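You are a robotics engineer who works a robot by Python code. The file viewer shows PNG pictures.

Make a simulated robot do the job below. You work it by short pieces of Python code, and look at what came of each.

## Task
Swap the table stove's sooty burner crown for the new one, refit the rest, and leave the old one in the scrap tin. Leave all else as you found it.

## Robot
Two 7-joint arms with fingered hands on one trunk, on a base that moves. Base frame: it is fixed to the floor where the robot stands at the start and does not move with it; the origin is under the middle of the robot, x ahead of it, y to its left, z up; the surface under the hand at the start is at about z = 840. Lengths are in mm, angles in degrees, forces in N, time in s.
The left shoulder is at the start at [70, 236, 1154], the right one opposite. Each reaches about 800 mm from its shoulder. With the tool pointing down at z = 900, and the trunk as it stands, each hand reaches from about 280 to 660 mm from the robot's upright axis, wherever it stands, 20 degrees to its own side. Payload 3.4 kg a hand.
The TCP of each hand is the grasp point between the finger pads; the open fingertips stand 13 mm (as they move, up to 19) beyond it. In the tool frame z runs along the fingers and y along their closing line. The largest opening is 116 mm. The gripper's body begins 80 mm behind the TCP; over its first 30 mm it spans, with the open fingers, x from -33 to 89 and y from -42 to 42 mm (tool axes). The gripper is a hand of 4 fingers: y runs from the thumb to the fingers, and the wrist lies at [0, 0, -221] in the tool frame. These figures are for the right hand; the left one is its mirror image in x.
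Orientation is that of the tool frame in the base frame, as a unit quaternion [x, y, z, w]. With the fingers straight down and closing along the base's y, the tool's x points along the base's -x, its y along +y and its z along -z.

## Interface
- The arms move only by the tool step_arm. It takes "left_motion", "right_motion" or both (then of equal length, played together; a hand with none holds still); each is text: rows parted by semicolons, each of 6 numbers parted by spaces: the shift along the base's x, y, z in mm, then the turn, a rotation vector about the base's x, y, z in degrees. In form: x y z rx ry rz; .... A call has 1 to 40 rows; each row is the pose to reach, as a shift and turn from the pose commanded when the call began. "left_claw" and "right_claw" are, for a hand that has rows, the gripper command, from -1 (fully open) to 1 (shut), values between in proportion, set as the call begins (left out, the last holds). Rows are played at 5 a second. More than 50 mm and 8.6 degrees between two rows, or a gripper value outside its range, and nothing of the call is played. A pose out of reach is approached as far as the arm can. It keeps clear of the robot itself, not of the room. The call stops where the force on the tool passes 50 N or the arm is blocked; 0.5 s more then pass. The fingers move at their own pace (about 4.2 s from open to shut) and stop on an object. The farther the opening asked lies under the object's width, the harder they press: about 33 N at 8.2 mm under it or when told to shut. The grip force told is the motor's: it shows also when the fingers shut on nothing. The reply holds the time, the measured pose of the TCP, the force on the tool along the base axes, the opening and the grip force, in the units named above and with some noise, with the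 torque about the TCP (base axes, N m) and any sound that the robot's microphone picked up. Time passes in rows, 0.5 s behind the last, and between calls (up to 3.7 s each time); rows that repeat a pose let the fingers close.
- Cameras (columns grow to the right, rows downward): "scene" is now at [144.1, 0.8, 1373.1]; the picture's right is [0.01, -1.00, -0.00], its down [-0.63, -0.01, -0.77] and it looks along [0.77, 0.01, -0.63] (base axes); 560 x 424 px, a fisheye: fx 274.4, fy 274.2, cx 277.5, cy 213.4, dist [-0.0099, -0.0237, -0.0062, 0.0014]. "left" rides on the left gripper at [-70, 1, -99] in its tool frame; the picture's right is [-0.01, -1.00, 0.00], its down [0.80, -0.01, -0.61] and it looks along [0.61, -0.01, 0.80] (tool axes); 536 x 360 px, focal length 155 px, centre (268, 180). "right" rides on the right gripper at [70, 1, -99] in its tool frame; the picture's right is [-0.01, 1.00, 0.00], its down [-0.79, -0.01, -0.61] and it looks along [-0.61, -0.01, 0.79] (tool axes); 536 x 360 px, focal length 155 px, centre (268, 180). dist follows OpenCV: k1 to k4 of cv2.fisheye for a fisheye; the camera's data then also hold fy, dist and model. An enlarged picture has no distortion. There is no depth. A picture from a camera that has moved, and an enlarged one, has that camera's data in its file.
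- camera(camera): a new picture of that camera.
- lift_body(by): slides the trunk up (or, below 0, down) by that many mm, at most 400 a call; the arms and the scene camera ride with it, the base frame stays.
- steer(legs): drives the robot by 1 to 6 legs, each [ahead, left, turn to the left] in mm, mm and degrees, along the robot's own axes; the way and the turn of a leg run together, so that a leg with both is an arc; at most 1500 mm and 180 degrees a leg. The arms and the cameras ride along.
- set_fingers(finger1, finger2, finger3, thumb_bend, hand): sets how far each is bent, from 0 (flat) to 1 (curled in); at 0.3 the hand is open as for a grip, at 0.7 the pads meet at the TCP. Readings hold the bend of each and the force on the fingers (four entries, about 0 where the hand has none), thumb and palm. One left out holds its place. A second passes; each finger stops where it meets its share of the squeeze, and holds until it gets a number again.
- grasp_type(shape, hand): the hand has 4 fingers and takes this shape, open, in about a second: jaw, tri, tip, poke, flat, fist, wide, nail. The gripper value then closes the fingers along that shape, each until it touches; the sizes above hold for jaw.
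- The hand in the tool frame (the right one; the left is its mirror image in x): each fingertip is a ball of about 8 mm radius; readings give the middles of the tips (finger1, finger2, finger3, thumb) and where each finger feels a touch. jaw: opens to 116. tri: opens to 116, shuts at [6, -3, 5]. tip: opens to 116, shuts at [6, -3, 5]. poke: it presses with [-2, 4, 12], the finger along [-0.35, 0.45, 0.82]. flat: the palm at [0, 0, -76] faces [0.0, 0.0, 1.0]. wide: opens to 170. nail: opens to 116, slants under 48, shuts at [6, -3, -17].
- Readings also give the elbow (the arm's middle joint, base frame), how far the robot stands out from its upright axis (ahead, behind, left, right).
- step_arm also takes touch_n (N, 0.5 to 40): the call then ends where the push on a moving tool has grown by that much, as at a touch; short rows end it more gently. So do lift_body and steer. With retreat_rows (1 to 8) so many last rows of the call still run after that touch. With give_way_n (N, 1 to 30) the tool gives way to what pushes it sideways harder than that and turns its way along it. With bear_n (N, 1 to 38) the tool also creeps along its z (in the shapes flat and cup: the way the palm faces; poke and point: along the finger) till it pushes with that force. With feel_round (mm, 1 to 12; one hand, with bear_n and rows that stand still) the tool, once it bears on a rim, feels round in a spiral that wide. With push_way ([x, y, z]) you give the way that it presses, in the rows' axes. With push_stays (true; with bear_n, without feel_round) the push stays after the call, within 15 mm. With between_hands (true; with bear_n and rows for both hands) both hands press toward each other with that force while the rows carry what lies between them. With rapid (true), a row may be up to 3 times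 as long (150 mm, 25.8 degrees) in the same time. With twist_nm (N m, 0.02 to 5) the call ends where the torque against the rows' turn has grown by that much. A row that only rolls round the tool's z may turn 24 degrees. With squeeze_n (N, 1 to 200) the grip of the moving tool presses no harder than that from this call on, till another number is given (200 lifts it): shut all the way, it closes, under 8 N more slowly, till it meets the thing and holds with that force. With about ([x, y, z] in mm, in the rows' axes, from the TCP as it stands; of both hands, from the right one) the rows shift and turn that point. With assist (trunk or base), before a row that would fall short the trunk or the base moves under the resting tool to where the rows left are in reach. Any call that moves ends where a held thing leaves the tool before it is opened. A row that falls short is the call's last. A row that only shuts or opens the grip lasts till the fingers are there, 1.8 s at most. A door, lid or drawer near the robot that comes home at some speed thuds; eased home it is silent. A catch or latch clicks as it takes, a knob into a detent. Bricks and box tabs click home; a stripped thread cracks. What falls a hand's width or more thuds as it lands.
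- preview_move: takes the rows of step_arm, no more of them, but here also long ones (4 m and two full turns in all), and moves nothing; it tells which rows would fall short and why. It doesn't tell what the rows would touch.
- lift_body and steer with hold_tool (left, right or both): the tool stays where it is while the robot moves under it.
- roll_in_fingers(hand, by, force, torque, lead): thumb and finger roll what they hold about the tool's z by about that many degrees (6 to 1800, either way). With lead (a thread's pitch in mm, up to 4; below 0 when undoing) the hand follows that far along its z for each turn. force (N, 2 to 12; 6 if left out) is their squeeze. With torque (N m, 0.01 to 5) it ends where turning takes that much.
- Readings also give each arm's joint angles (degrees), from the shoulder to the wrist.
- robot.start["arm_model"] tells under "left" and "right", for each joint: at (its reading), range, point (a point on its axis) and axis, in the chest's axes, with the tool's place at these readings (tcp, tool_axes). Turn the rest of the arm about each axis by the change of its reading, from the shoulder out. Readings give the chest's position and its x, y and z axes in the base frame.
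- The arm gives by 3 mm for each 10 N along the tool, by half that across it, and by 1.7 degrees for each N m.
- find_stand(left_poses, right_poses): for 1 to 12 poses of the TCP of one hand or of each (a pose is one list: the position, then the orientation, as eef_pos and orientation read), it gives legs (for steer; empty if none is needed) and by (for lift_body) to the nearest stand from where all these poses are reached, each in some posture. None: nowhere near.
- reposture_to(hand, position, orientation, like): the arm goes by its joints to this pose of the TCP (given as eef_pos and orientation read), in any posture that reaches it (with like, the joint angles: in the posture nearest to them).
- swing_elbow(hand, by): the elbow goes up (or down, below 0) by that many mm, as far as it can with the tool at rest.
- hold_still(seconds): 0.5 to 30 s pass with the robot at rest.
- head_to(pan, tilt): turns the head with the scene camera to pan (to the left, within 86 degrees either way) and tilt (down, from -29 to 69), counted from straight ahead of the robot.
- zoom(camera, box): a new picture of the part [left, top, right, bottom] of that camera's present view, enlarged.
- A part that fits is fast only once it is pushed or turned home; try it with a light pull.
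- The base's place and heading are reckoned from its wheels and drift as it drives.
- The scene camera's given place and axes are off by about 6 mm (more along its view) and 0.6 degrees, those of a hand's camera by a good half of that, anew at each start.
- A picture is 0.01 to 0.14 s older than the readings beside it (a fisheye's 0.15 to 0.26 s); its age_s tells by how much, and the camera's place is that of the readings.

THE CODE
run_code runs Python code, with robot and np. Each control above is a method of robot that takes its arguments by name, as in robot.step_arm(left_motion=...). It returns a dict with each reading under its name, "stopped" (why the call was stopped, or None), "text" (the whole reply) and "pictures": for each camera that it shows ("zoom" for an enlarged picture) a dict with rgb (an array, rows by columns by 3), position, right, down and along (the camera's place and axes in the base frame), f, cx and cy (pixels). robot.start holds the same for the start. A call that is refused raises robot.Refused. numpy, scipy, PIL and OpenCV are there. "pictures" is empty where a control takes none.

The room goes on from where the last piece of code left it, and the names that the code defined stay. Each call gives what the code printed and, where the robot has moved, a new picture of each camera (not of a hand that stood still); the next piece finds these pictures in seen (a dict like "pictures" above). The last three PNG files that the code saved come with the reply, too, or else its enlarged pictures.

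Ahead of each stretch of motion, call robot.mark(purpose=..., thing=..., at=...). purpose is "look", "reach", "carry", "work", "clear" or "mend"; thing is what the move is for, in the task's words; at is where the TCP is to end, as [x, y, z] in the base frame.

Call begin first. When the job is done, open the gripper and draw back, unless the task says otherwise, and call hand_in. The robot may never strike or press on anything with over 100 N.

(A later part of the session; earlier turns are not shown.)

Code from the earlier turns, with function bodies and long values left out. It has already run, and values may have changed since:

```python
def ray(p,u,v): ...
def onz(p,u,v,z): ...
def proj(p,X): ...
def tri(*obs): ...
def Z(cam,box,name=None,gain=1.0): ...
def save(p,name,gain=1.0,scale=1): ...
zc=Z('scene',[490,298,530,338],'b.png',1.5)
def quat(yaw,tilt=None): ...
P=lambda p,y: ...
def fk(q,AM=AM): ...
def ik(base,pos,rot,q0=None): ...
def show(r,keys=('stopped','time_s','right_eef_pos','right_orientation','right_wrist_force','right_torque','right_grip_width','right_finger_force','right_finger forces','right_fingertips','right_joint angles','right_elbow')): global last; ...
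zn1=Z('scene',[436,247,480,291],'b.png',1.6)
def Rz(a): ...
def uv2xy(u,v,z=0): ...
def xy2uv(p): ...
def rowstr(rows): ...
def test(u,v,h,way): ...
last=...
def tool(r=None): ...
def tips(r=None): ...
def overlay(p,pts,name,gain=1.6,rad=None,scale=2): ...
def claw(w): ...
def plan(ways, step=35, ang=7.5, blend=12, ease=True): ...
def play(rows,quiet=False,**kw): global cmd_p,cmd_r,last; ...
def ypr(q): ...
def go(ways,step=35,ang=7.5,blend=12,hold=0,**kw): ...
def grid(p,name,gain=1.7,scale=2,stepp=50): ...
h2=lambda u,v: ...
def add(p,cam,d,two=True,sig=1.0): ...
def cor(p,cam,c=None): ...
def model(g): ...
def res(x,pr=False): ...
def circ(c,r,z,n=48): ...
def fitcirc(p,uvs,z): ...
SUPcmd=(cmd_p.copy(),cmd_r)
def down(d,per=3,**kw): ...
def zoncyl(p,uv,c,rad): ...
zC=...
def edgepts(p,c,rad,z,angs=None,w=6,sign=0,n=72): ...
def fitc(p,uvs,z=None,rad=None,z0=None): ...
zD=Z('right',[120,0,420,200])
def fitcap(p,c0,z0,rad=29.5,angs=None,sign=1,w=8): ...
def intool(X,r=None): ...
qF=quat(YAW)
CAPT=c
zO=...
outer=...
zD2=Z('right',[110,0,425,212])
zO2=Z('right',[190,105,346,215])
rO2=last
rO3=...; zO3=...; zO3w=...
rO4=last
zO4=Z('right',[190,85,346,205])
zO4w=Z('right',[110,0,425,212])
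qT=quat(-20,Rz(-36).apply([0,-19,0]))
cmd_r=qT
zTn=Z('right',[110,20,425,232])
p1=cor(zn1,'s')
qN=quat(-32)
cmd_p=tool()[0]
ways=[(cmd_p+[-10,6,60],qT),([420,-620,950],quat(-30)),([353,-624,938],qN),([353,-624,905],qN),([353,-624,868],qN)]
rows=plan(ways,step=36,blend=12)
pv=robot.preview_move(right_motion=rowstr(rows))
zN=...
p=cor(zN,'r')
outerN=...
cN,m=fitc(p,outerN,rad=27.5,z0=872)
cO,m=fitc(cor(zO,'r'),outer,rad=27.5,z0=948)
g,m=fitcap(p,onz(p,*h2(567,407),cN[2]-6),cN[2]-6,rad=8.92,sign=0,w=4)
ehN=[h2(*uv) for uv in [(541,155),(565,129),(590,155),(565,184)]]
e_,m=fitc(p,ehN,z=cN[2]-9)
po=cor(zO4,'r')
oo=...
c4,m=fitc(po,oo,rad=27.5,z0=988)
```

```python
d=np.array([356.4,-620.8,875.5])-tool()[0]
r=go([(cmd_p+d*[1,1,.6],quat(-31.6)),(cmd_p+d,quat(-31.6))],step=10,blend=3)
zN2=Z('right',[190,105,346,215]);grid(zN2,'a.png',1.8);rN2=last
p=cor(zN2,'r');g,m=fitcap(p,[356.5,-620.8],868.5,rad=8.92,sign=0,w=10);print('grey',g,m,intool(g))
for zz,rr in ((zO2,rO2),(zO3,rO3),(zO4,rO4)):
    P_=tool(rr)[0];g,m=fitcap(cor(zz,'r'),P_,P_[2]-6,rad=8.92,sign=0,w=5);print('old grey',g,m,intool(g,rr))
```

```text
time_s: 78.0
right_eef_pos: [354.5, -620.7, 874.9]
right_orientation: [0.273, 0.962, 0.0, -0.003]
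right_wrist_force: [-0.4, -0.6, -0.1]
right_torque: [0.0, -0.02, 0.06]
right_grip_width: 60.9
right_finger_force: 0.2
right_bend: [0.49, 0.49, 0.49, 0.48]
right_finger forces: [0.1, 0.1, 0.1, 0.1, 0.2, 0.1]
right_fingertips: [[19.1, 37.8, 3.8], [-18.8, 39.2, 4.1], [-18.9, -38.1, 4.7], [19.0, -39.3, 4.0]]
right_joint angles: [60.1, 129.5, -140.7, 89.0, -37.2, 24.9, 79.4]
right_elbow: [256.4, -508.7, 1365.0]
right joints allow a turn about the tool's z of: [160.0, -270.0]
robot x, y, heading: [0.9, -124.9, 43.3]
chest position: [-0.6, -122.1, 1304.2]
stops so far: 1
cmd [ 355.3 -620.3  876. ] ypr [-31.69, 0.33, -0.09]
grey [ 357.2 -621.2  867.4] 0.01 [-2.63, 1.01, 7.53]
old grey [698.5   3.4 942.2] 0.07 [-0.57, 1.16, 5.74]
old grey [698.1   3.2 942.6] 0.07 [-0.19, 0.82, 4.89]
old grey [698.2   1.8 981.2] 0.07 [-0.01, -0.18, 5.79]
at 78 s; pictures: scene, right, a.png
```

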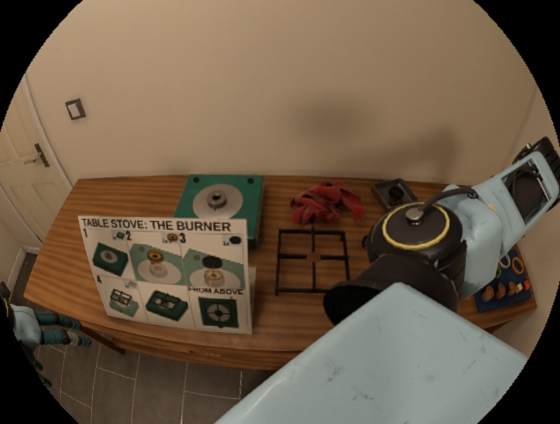

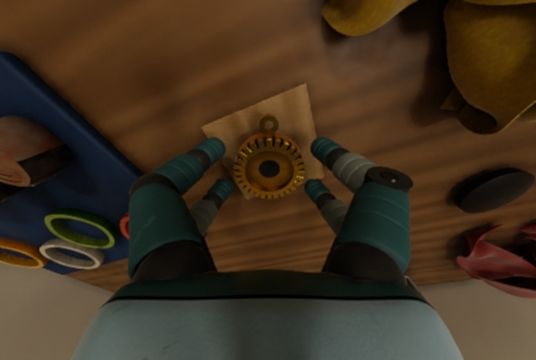

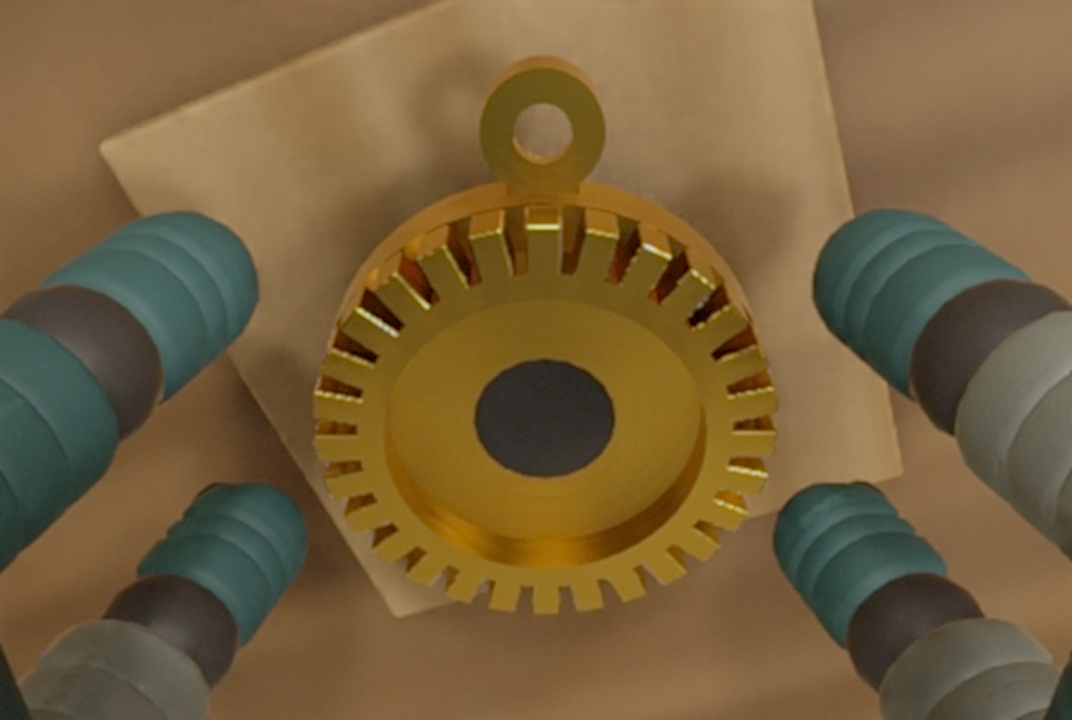

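```python
r=play(np.array([[1.9,0.1,-0.5,0,0,0]]*4),right_claw=claw(33),squeeze_n=7.9)
zN3=Z('right',[190,105,346,215]);grid(zN3,'a.png',1.8);rN3=last
p=cor(zN3,'r');g,m=fitcap(p,tool()[0],868.5,rad=8.92,sign=0,w=10);print('grey',g,m,intool(g))
```

```text
time_s: 78.9
right_eef_pos: [356.1, -621.3, 875.6]
right_orientation: [0.273, 0.962, 0.0, -0.003]
right_wrist_force: [-0.1, -0.2, 1.2]
right_mean force: [-0.39, 0.13, 0.45]
right_torque: [0.01, -0.01, 0.01]
right_grip_width: 40.9
right_finger_force: 7.2
right_bend: [0.58, 0.56, 0.55, 0.56]
right_finger forces: [5.0, 5.9, 6.1, 0.1, 4.5, 0.1]
right_fingertips: [[19.3, 25.9, 4.1], [-18.9, 29.6, 3.5], [-18.8, -29.1, 3.8], [19.1, -25.7, 4.1]]
right_touch: [[14.8, 21.4, 4.8], [-15.1, 24.3, 4.4], [-15.5, -25.1, 4.3], [15.9, -22.3, 4.8]]
right_joint angles: [60.3, 129.0, -140.9, 88.7, -37.1, 24.9, 79.5]
right_elbow: [261.6, -506.4, 1361.9]
right joints allow a turn about the tool's z of: [150.0, -270.0]
robot x, y, heading: [0.9, -124.9, 43.3]
chest position: [-0.8, -121.9, 1304.2]
stops so far: 1
cmd [ 357.2 -620.2  875.5] ypr [-31.69, 0.33, -0.09]
grey [ 357.4 -619.8  868. ] 0.02 [-0.36, 2.0, 7.64]
at 79 s; pictures: scene, right, a.png
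```

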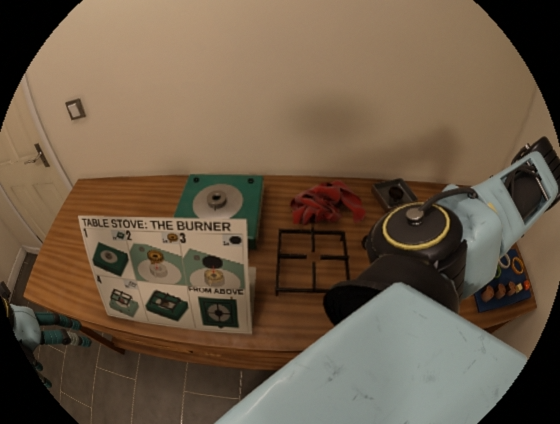

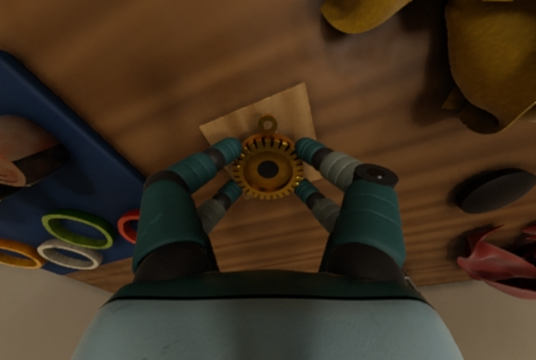

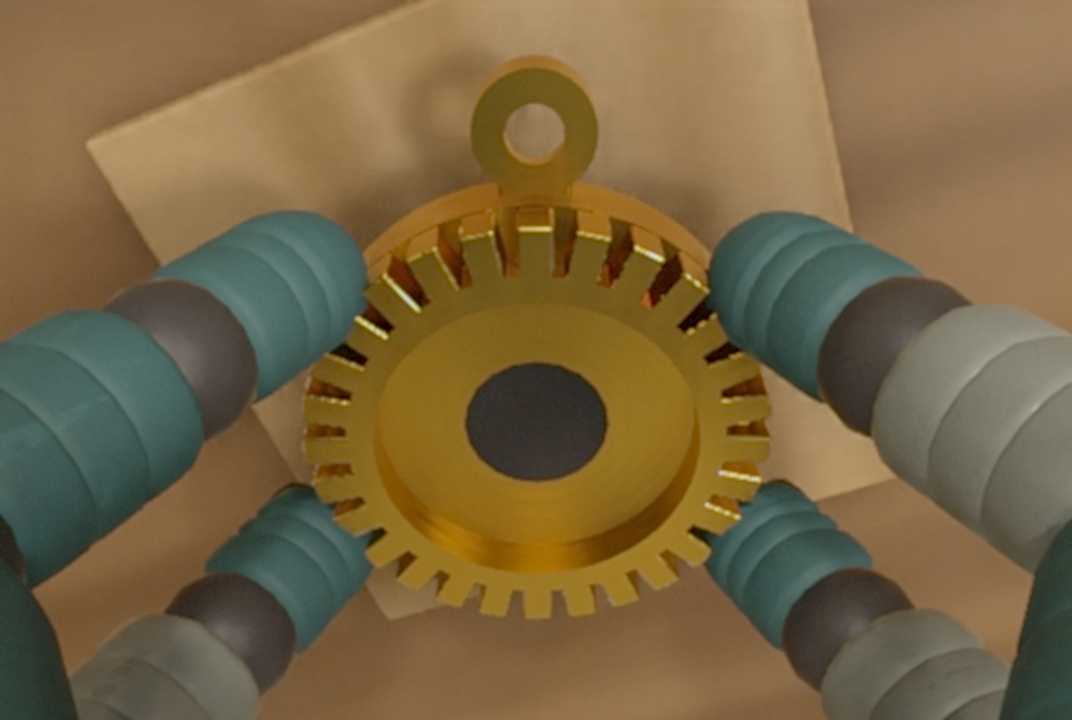

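```python
robot.mark(purpose='carry',thing='new burner crown',at=[697.5,2.2,948])
cmd_p=tool()[0]
ways=[(cmd_p+[0,0,75],cmd_r),([520,-390,995],quat(-18)),([640,-160,1008],quat(-8)),([694,-8,1008],qF),([697.3,2.2,990],qF),([697.3,2.2,970],qF)]
rows=plan(ways,step=36,blend=10);pv=robot.preview_move(right_motion=rowstr(rows));print(pv['text']);print(rows[-7:,:3]+cmd_p)
if 'every row' in pv['text']:
    r=play(rows)
    zN4=Z('right',[190,85,346,205]);grid(zN4,'a.png',1.7);rN4=last
    zs16=Z('scene',[190,170,245,220]);grid(zs16,'b.png',2.0)
    zN4w=Z('right',[110,0,425,212])
    print(zN4['position'],zN4w['position'],r['pictures']['right']['position'])
```

```text
every row is in reach
right fingertips at the last pose, as now bent (base frame): [[684.0, 33.0, 965.0], [722.0, 28.0, 965.0], [710.0, -29.0, 965.0], [674.0, -18.0, 965.0]]
[[ 647.4 -139.1 1008. ]
 [ 659.3 -105.5 1008. ]
 [ 671.3  -71.9 1008. ]
 [ 683.2  -38.3 1008. ]
 [ 694.1   -7.5 1002.8]
 [ 697.1    1.7  980.6]
 [ 697.3    2.2  970. ]]
time_s: 85.8
right_eef_pos: [696.8, 3.0, 968.8]
right_orientation: [0.102, 0.995, -0.002, -0.002]
right_wrist_force: [-0.8, 0.1, -1.1]
right_torque: [0.02, 0.0, 0.0]
right_grip_width: 40.9
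right_finger_force: 8.0
right_bend: [0.58, 0.56, 0.55, 0.56]
right_finger forces: [5.0, 7.0, 7.2, 0.1, 5.4, 0.0]
right_fingertips: [[19.3, 25.9, 4.1], [-18.9, 29.6, 3.5], [-18.8, -29.1, 3.8], [19.1, -25.7, 4.1]]
right_touch: [[14.0, 21.8, 4.4], [-15.9, 24.2, 4.4], [-15.5, -23.9, 3.9], [15.9, -21.3, 4.1]]
right_joint angles: [58.9, 33.6, -40.8, 46.4, -129.0, 92.2, 146.0]
right_elbow: [462.5, -195.2, 1199.1]
right joints allow a turn about the tool's z of: [30.0, -320.0]
robot x, y, heading: [0.9, -124.9, 43.3]
chest position: [2.3, -119.5, 1303.3]
stops so far: 1
cmd [697.3   2.2 970. ] ypr [-11.71, 0.2, -0.25]
Traceback (most recent call last):
  File "code43", line 11, in <module>
    print(zN4['position'],zN4w['position'],r['pictures']['right']['position'])
                                           ~~~~~~~~~~~~~^^^^^^^^^
KeyError: 'right'
at 86 s; pictures: scene, right, a.png, b.png
```

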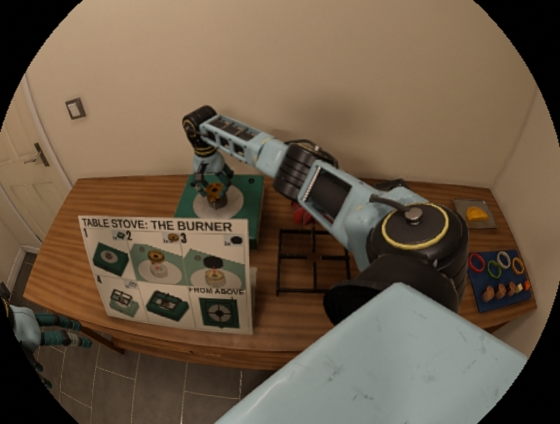

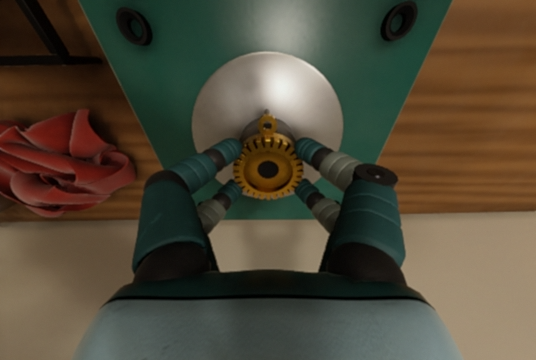

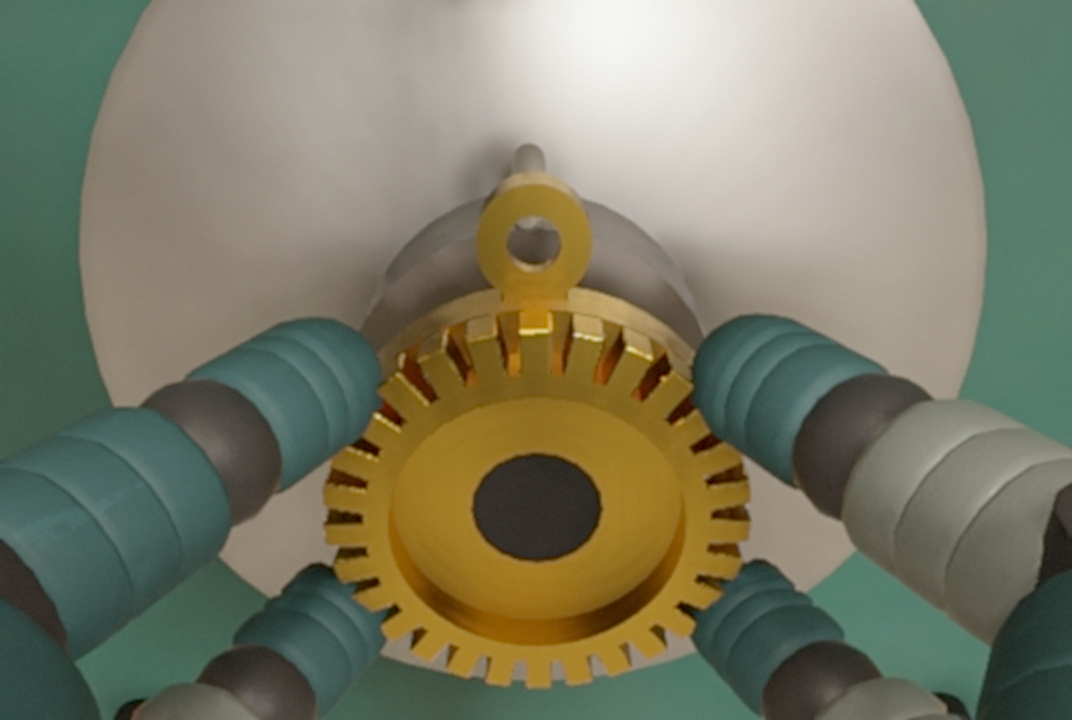

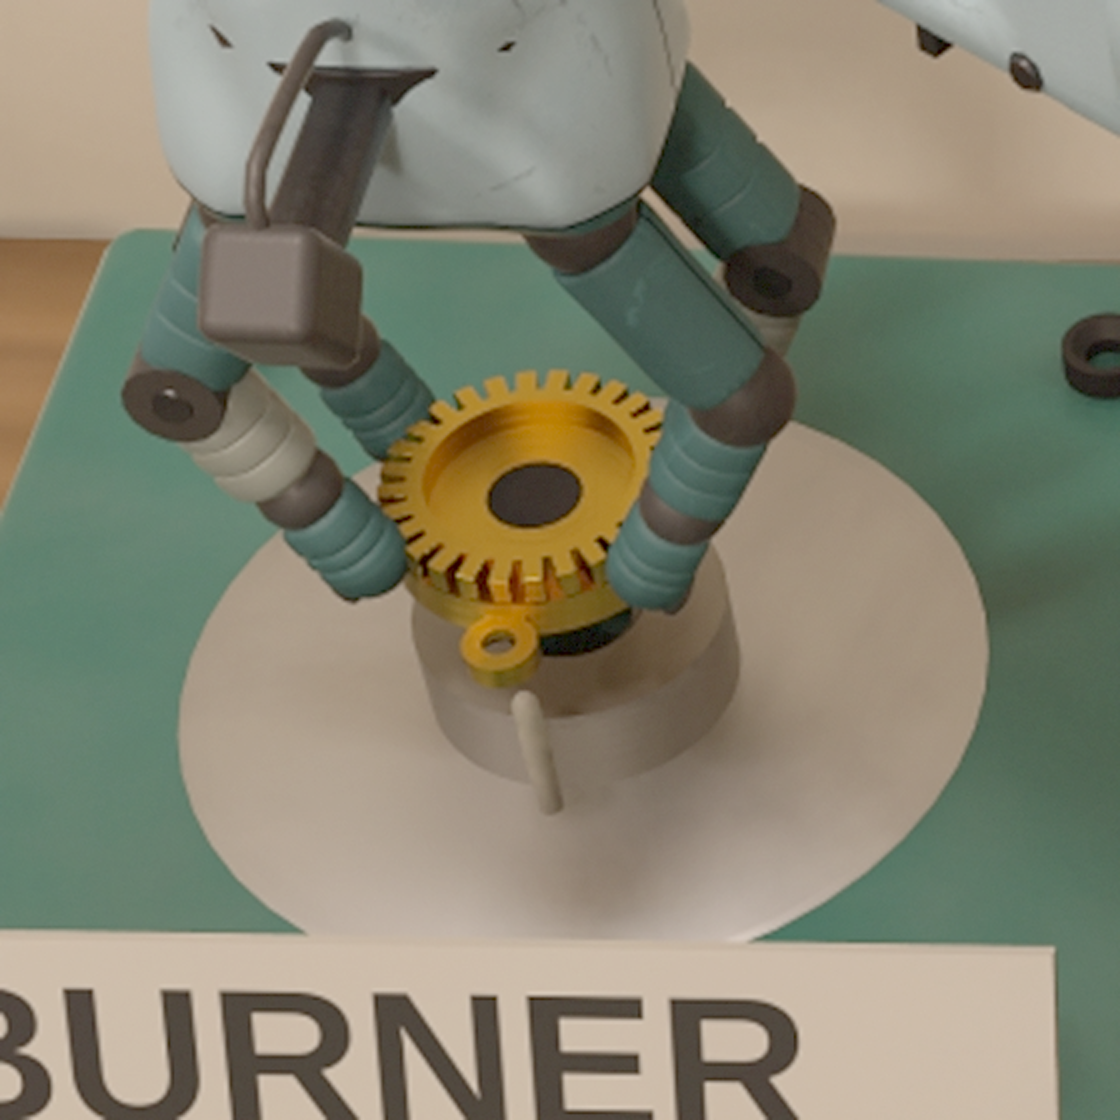

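```python
angs=[a for a in range(0,360,4) if 75<(a+11)%360<285]
def rel(zw,zc_,rg):
    pw=cor(zw,'r');pc=cor(zc_,'r')
    d,m=fitcap(pw,[698,1.6],913,rad=78.2,angs=angs,sign=-1,w=8)
    T=pc['position']+qF.apply([-70,-1,99])
    g,m2=fitcap(pc,T,T[2]-6,rad=rg,sign=0,w=7)
    return d,g,np.round(g-d,2).tolist(),m,m2,pw['position']-pc['position']
print('seated old',rel(zO3w,zO3,8.92));print('lifted old',rel(zO4w,zO4,8.92));print('pre old',np.round(fitcap(cor(zD2,'r'),[698,1.6],913,rad=78.2,angs=angs,sign=-1,w=8)[0],2).tolist(),cO)
print('new',rel(zN4w,zN4,8.80))
p=cor(zN4,'r')
oN=[h2(*uv) for uv in [(535,329),(589,334),(642,352),(749,490),(749,530),(738,571),(716,605),(689,634),(655,657),(618,674),(578,685),(539,688),(498,685),(459,675),(421,658),(387,636),(358,607),(337,573),(326,533),(326,492),(432,357),(480,335)]]
c,m=fitc(p,oN,rad=27.5,z0=968);print('new outer',c,m)
e_,m=fitc(p,[h2(*uv) for uv in [(507,244),(534,216),(561,244),(534,271)]],z=c[2]-9.3);print('eye',e_)
print('pin foot',onz(p,*h2(528.5,162),913.0))
po=cor(zO4,'r');e_,m=fitc(po,[h2(*uv) for uv in [(510,232),(537,204),(564,232),(537,260)]],z=c4[2]-9.3);print('old eye',e_,'old centre',c4,'old pin foot',onz(po,*h2(535,127),913.0))
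```

```text
seated old (array([699.2,   3. , 913.5]), array([698.2,   3.1, 942.5]), [-0.98, 0.2, 29.02], 0.07, 0.07, array([0., 0., 0.]))
lifted old (array([699.5,   1.1, 913.1]), array([698.3,   1.8, 981.1]), [-1.12, 0.64, 67.99], 0.08, 0.06, array([0., 0., 0.]))
pre old [698.2, 1.41, 913.21] [697.14, 2.14, 948.01]
new (array([698.9,   2.1, 913.6]), array([698. ,   3.4, 963.2]), [-0.87, 1.25, 49.59], 0.07, 0.01, array([0., 0., 0.]))
new outer [696.89, 3.68, 970.47] 0.1
eye [663.59, 10.61, 3.12]
pin foot [665.7   9.  913. ]
old eye [664.81, 8.84, 3.16] old centre [698.11, 1.91, 986.38] old pin foot [666.2   8.1 913. ]
at 86 s; pictures: none, as the robot has not moved
```

```python
rows=np.array([[1.0,-1.2,-z,0,0,0] for z in (2,4,6,8,10,12,14,16,18,20,22,24,25.5)])
r=play(rows,touch_n=3.5)
zN5=Z('right',[190,105,346,215]);grid(zN5,'a.png',1.7);rN5=last
zs17=Z('scene',[190,170,245,220]);grid(zs17,'b.png',2.0)
zN5w=Z('right',[110,0,425,212]);print('new',rel(zN5w,zN5,8.80))
```

```text
time_s: 89.2
right_eef_pos: [699.4, 3.2, 948.2]
right_orientation: [0.101, 0.995, -0.002, -0.003]
right_wrist_force: [-0.4, 0.6, 1.3]
right_torque: [0.01, 0.05, 0.01]
right_grip_width: 39.5
right_finger_force: 7.9
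right_bend: [0.58, 0.56, 0.55, 0.57]
right_finger forces: [5.8, 7.0, 7.3, 0.0, 5.2, 0.1]
right_fingertips: [[19.3, 25.9, 4.1], [-18.9, 29.6, 3.5], [-18.8, -29.1, 3.8], [19.1, -25.7, 4.1]]
right_touch: [[15.1, 22.0, 4.5], [-16.2, 24.0, 3.6], [-15.4, -25.1, 4.5], [14.5, -22.3, 4.9]]
right_joint angles: [58.8, 31.8, -41.5, 41.4, -129.4, 88.7, 143.9]
right_elbow: [460.1, -185.3, 1195.7]
right joints allow a turn about the tool's z of: [30.0, -320.0]
robot x, y, heading: [0.9, -124.9, 43.3]
chest position: [0.3, -120.4, 1303.6]
stops so far: 1
stopped in row 13 (right hand): the force on the tool changed by as much as was asked; the commanded pose now lies on the row's line, as far along as the tool got
cmd [699.4   3.2 948.2] ypr [-11.59, 0.32, -0.26]
new (array([699.5,   2.8, 914.2]), array([700.5,   2.8, 942. ]), [1.03, -0.03, 27.76], 0.07, 0.03, array([0., 0., 0.]))
at 89 s; pictures: scene, right, a.png, b.png
```

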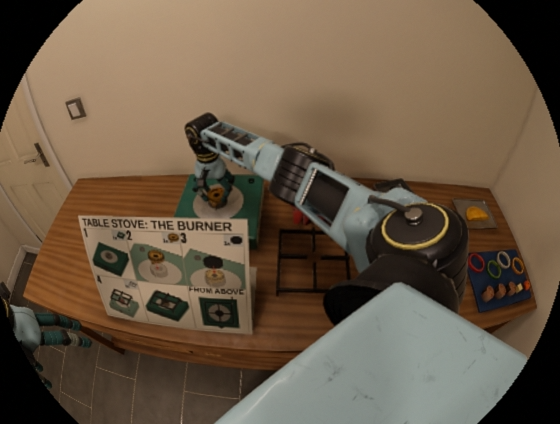

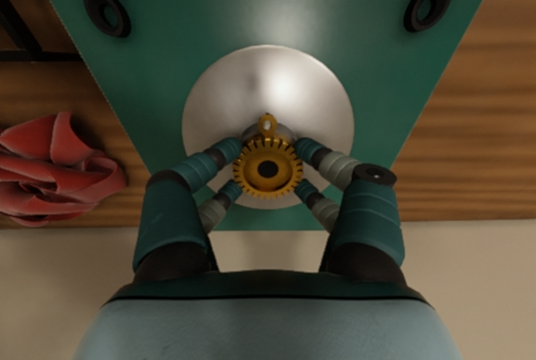

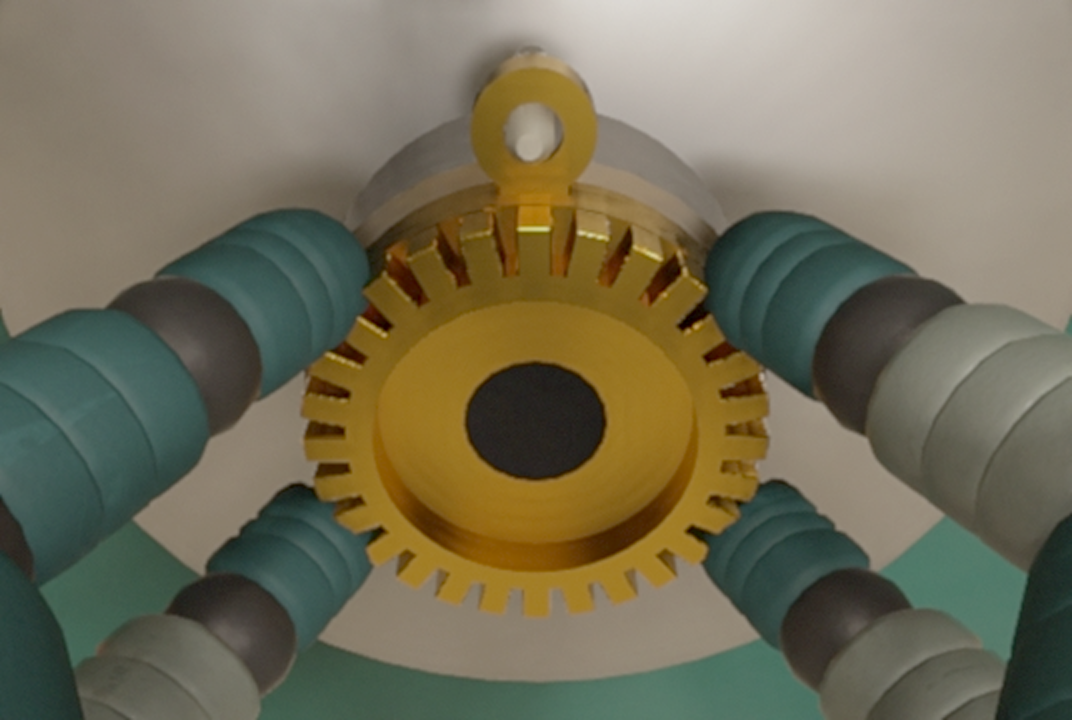

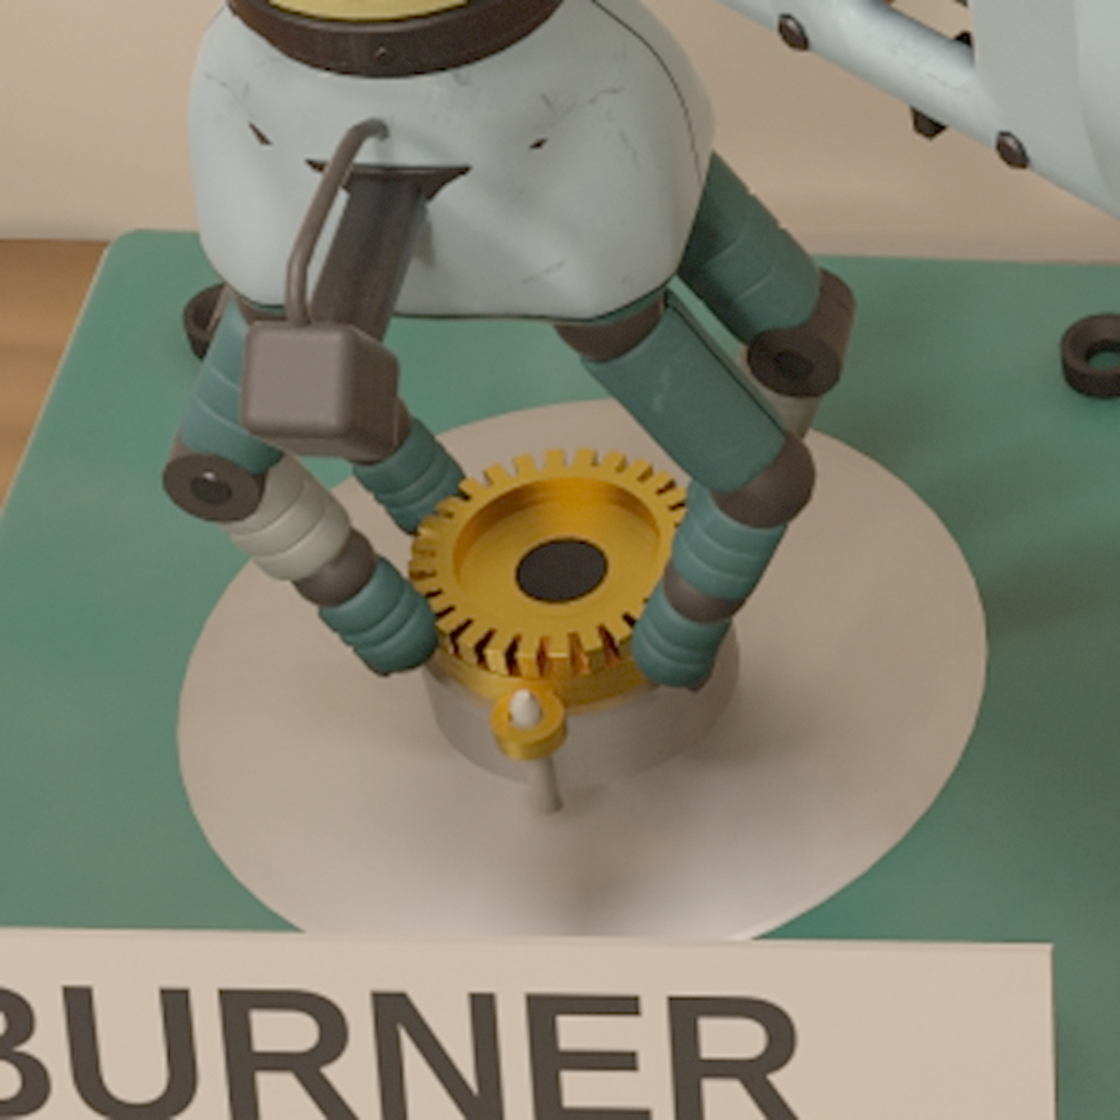

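```python
cmd_r=qF
robot.mark(purpose='clear',thing='new burner crown',at=[699,3,1000])
r=play(np.zeros((2,6)),right_claw=claw(64),quiet=True);print(r['right_eef_pos'],r['right_grip_width'],r['right_wrist_force'])
zN6=Z('right',[190,105,346,215]);grid(zN6,'c.png',1.7);zN6w=Z('right',[110,0,425,212]);print('new',rel(zN6w,zN6,8.80))
if r['right_grip_width']>56:
    cmd_p=tool()[0]
    robot.mark(purpose='reach',thing='burner cap',at=[520,-441.7,855])
    ways=[(cmd_p+[0,0,52],qF),([620,-205,1000],quat(-5)),([521,-438,945],qF),([519.7,-441.7,880],qF)]
    rows=plan(ways,step=38,blend=11);pv=robot.preview_move(right_motion=rowstr(rows));print(pv['text']);print(rows[:4,:3])
    if 'every row' in pv['text']:
        r=play(rows)
        zC7=Z('right',[190,100,346,210]);p=cor(zC7,'r');c,m=fitcap(p,CAPT,855,sign=0,w=5);print(c,m,intool(c));overlay(p,circ(c,29.5,c[2]),'a.png',1.9)
        zs18=Z('scene',[196,178,238,218]);grid(zs18,'b.png',1.8)
```

```text
[699.1, 3.3, 948.1] 63.7 [-0.8, 0.3, -0.7]
new (array([699.5,   2.8, 914.3]), array([700.5,   2.7, 941.9]), [1.02, -0.08, 27.65], 0.07, 0.01, array([0., 0., 0.]))
every row is in reach
right fingertips at the last pose, as now bent (base frame): [[508.0, -400.0, 875.0], [546.0, -408.0, 874.0], [529.0, -487.0, 874.0], [493.0, -478.0, 875.0]]
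[[ -0.   -0.   11.2]
 [ -0.2  -0.6  38.4]
 [ -8.6 -22.7  51.9]
 [-21.8 -57.5  52. ]]
time_s: 95.4
right_eef_pos: [519.9, -442.3, 877.9]
right_orientation: [0.101, 0.995, 0.002, -0.001]
right_wrist_force: [-0.1, 1.3, -0.8]
right_torque: [0.01, -0.02, -0.01]
right_grip_width: 63.9
right_finger_force: 0.0
right_bend: [0.48, 0.48, 0.48, 0.48]
right_finger forces: [0.0, 0.1, 0.0, 0.0, 0.0, 0.0]
right_fingertips: [[18.6, 40.1, 4.1], [-18.9, 39.7, 4.8], [-18.9, -40.5, 4.6], [18.0, -39.6, 4.1]]
right_joint angles: [15.8, 111.2, -85.7, 99.4, -59.0, 23.1, 113.8]
right_elbow: [385.6, -449.9, 1376.7]
right joints allow a turn about the tool's z of: [150.0, -290.0]
robot x, y, heading: [0.9, -124.9, 43.3]
chest position: [0.8, -121.7, 1303.6]
stops so far: 1
cmd [ 519.7 -441.7  880. ] ypr [-11.59, 0.14, 0.22]
[ 519.4 -441.2  854.5] 0.02 [0.63, 0.85, 23.41]
at 95 s; pictures: scene, right, c.png, a.png, b.png
```

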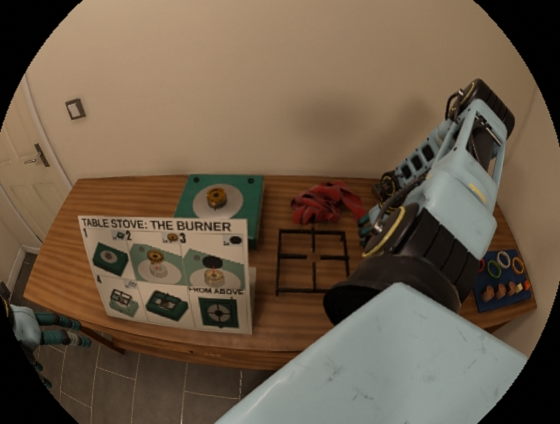

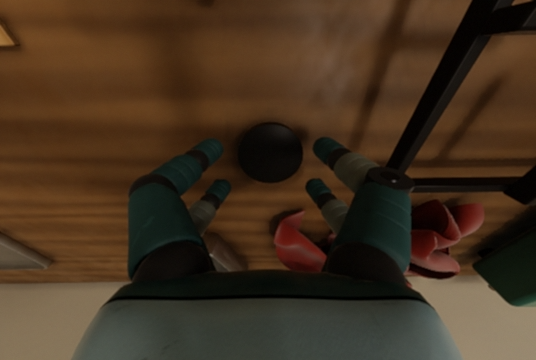

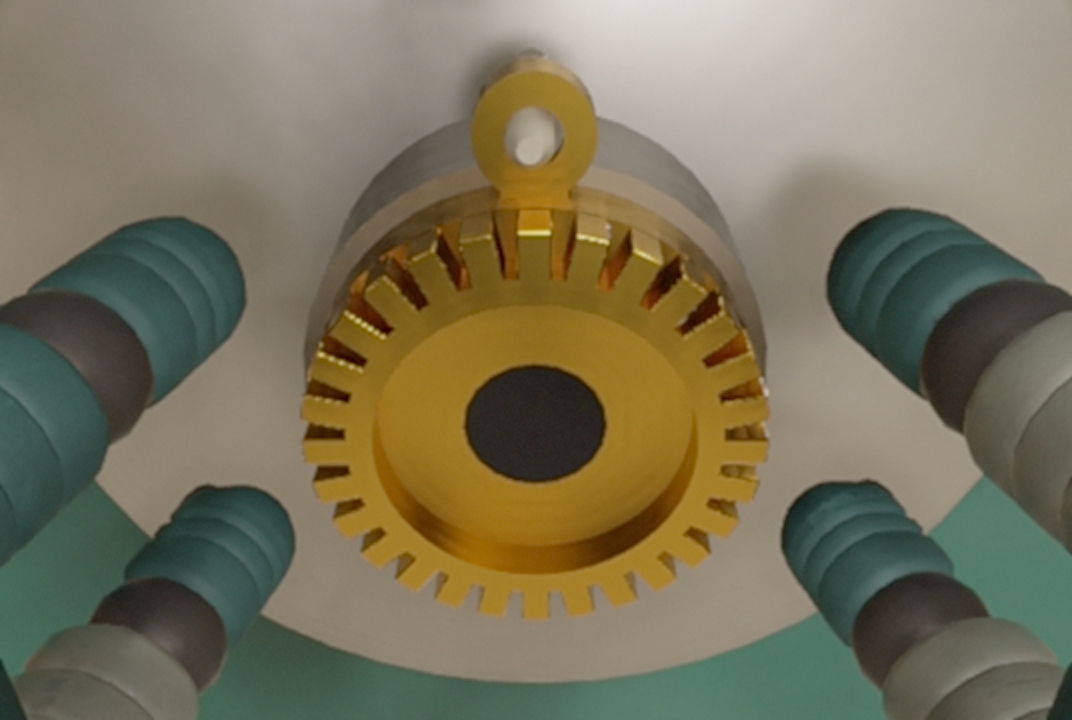

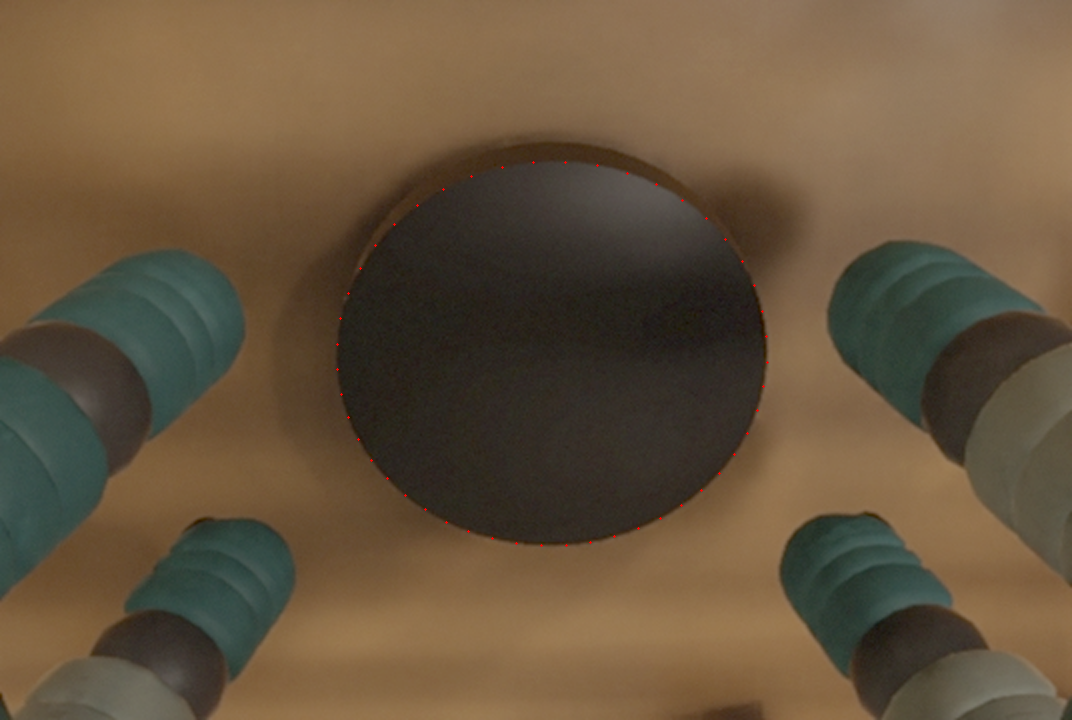

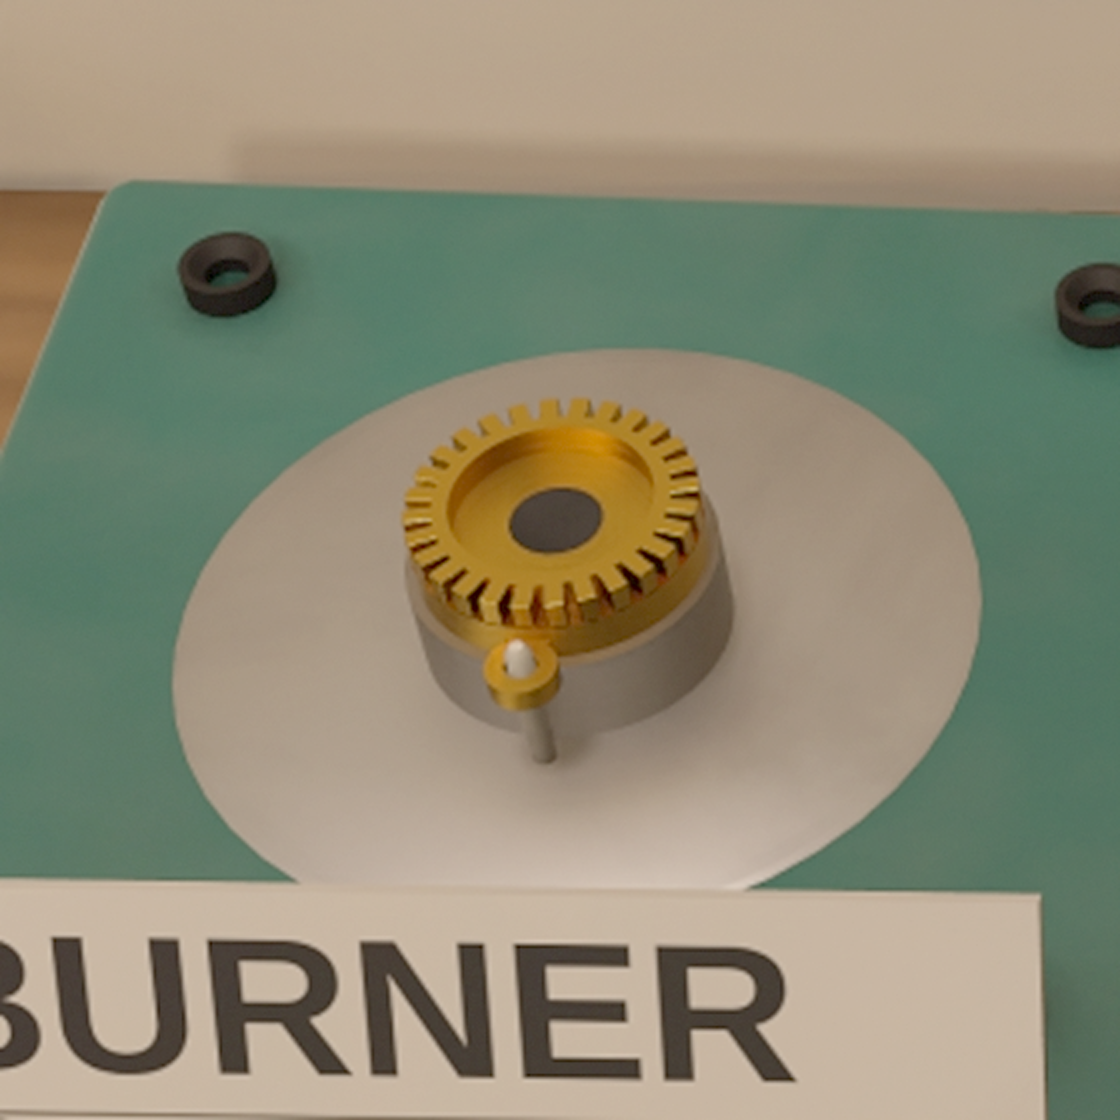

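```python
def pictool(p):
    Q=tool()[1];return p['position']-Q.apply([70.0,0.9,-99.2])
T=pictool(zC7);print(T,tool()[0],c-T)
d=c+[0,0,1.0]-T
r=go([(cmd_p+d*[1,1,.5],qF),(cmd_p+d,qF)],step=8,blend=2,quiet=True);print(r['stopped'],r['right_eef_pos'],r['right_wrist_force'])
zC8=Z('right',[190,115,346,225]);p=cor(zC8,'r');c,m=fitcap(p,c,c[2],sign=0,w=5);T=pictool(zC8);print(c,T,c-T)
if np.abs(c-T).max()<2.6:
    dd=np.clip(c+[0,0,0.6]-T,-2,2)
    r=play(np.array([list(dd)+[0,0,0]]*4),right_claw=claw(38),squeeze_n=7)
zC9=Z('right',[190,115,346,225]);p=cor(zC9,'r');c,m=fitcap(p,c,c[2],sign=0,w=5);T=pictool(zC9);print(c,T,c-T);overlay(p,circ(c,29.5,c[2]),'a.png',1.9)
```

```text
[ 518.7 -442.8  878. ] [ 519.9 -442.3  877.9] [  0.7   1.6 -23.5]
None [520.0, -440.8, 855.4] [0.0, -0.1, -0.2]
[ 520.  -439.4  853.7] [ 520.1 -438.9  854.8] [-0.1 -0.5 -1.1]
time_s: 98.2
right_eef_pos: [520.1, -440.9, 855.1]
right_orientation: [0.101, 0.995, 0.002, -0.001]
right_wrist_force: [0.2, -0.4, 0.4]
right_mean force: [-0.04, 0.17, 0.07]
right_torque: [0.0, 0.02, 0.01]
right_grip_width: 44.2
right_finger_force: 6.6
right_bend: [0.55, 0.55, 0.55, 0.55]
right_finger forces: [4.8, 5.5, 4.6, 0.0, 5.4, 0.1]
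right_fingertips: [[18.9, 29.5, 4.0], [-18.8, 30.0, 5.0], [-18.9, -29.6, 5.6], [19.1, -30.0, 4.3]]
right_touch: [[15.6, 24.9, 3.5], [-15.6, 25.3, 5.0], [-16.5, -25.1, 5.0], [16.3, -24.6, 5.8]]
right_joint angles: [14.2, 106.9, -85.3, 96.3, -60.1, 21.5, 115.1]
right_elbow: [390.4, -448.2, 1356.2]
right joints allow a turn about the tool's z of: [150.0, -290.0]
robot x, y, heading: [0.9, -124.9, 43.3]
chest position: [1.0, -121.8, 1303.6]
stops so far: 1
cmd [ 520.3 -440.6  857. ] ypr [-11.59, 0.14, 0.22]
[ 520.3 -439.2  853.7] [ 520.2 -439.   854.5] [ 0.  -0.2 -0.9]
at 98 s; pictures: scene, right, a.png
```

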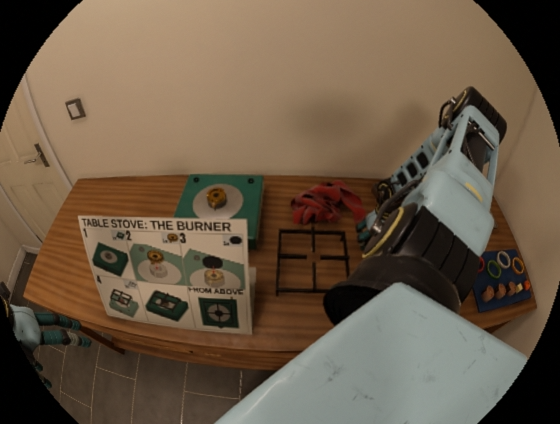

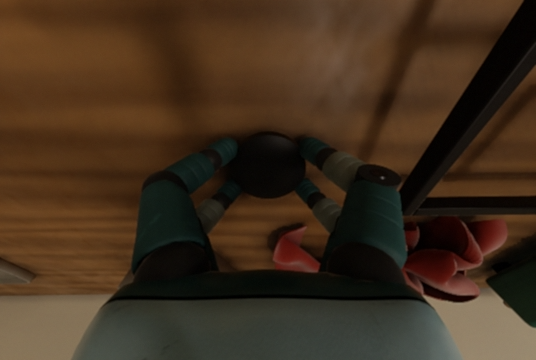

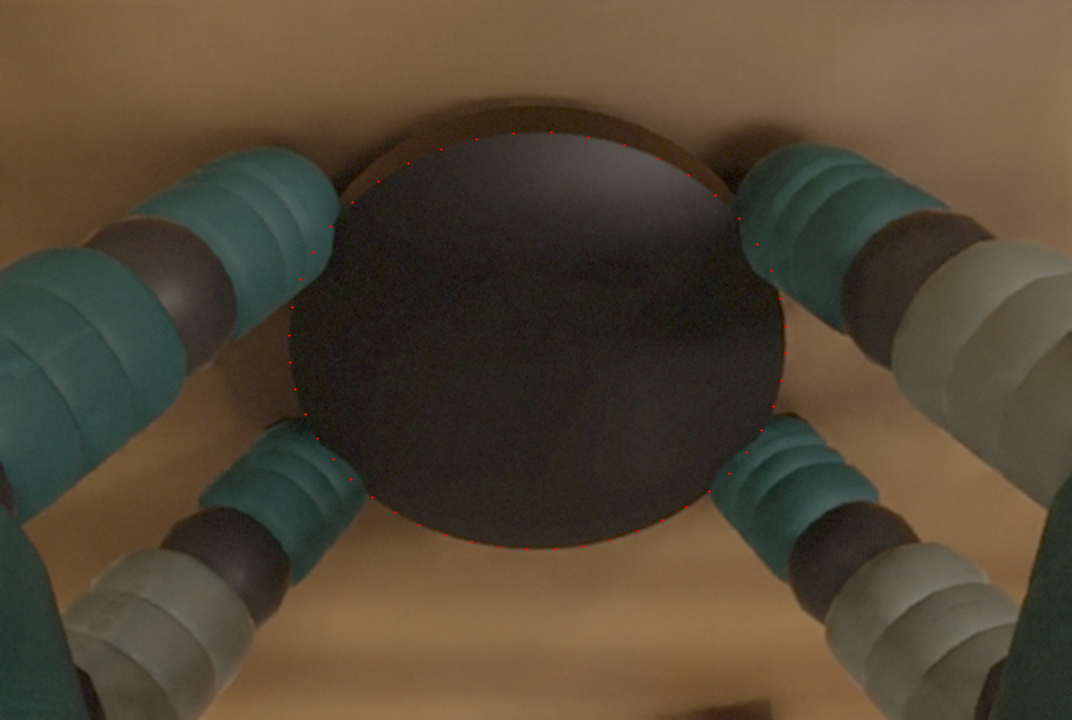

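```python
qS=SUPcmd[1]
robot.mark(purpose='carry',thing='burner cap',at=[699,2,957])
cmd_p=tool()[0]
ways=[(cmd_p+[0,0,80],quat(0)),([610,-215,1000],quat(45)),([694,-12,1000],qS),([699,2,986],qS),([699,2,970],qS)]
rows=plan(ways,step=36,blend=10);pv=robot.preview_move(right_motion=rowstr(rows));print(pv['text']);print(rows[-5:,:3]+cmd_p)
if 'every row' in pv['text']:
    r=play(rows)
    zK=Z('right',[190,105,346,215]);grid(zK,'a.png',1.8)
    zs19=Z('scene',[190,170,245,220]);grid(zs19,'b.png',2.0)
    zKw=Z('right',[110,0,425,212])
    angs2=[a for a in range(0,360,4) if 75<(a-79)%360<285]
    def relcap(zw,zc_):
        d,m=fitcap(cor(zw,'r'),[698.8,1.6],913,rad=78.2,angs=angs2,sign=-1,w=8)
        T=pictool(zc_);c,m2=fitcap(cor(zc_,'r'),T,T[2]-.9,sign=0,w=4)
        return d,c,np.round(c-d,2).tolist(),m,m2,c-T
    print(relcap(zKw,zK))
    print('orig', fitcap(cor(zD,'r'),[698.8,1.6],913,rad=78.2,angs=angs2,sign=-1,w=8), fitcap(cor(zC,'r'),[698.4,1.2],954.6))
```

```text
every row is in reach
right fingertips at the last pose, as now bent (base frame): [[665.0, -11.0, 967.0], [673.0, 26.0, 965.0], [732.0, 14.0, 965.0], [724.0, -24.0, 966.0]]
[[ 667.8  -75.2 1000. ]
 [ 681.   -43.5 1000. ]
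 [ 693.5  -12.7  997.1]
 [ 698.6    0.8  979.7]
 [ 699.     2.   970. ]]
time_s: 102.6
right_eef_pos: [698.2, 2.2, 971.1]
right_orientation: [-0.633, 0.774, -0.001, -0.003]
right_wrist_force: [0.8, -0.3, -3.1]
right_torque: [-0.03, 0.0, -0.03]
right_grip_width: 43.7
right_finger_force: 7.0
right_bend: [0.55, 0.55, 0.55, 0.55]
right_finger forces: [4.6, 5.4, 4.5, 0.0, 5.5, 0.0]
right_fingertips: [[18.9, 29.5, 4.0], [-18.8, 30.0, 5.0], [-18.9, -29.6, 5.6], [19.1, -30.0, 4.3]]
right_touch: [[15.9, 24.0, 3.9], [-15.8, 25.6, 4.3], [-15.6, -25.1, 5.0], [16.0, -26.3, 4.9]]
right_joint angles: [60.5, 34.7, -44.9, 45.8, -125.8, 91.1, 56.3]
right_elbow: [468.3, -196.0, 1205.2]
right joints allow a turn about the tool's z of: [120.0, -230.0]
robot x, y, heading: [0.9, -124.9, 43.3]
chest position: [2.4, -119.5, 1303.7]
stops so far: 1
cmd [699.   2. 970.] ypr [78.56, 0.34, 0.13]
(array([700.1,   0.6, 912.9]), array([699.4,   1.8, 969.3]), [-0.72, 1.19, 56.33], 0.07, 0.05, array([ 0.2,  0.3, -1.2]))
orig (array([698.6,   0.8, 913.3]), 0.1) (array([698.4,   1.2, 954.6]), 0.02)
at 103 s; pictures: scene, right, a.png, b.png
```

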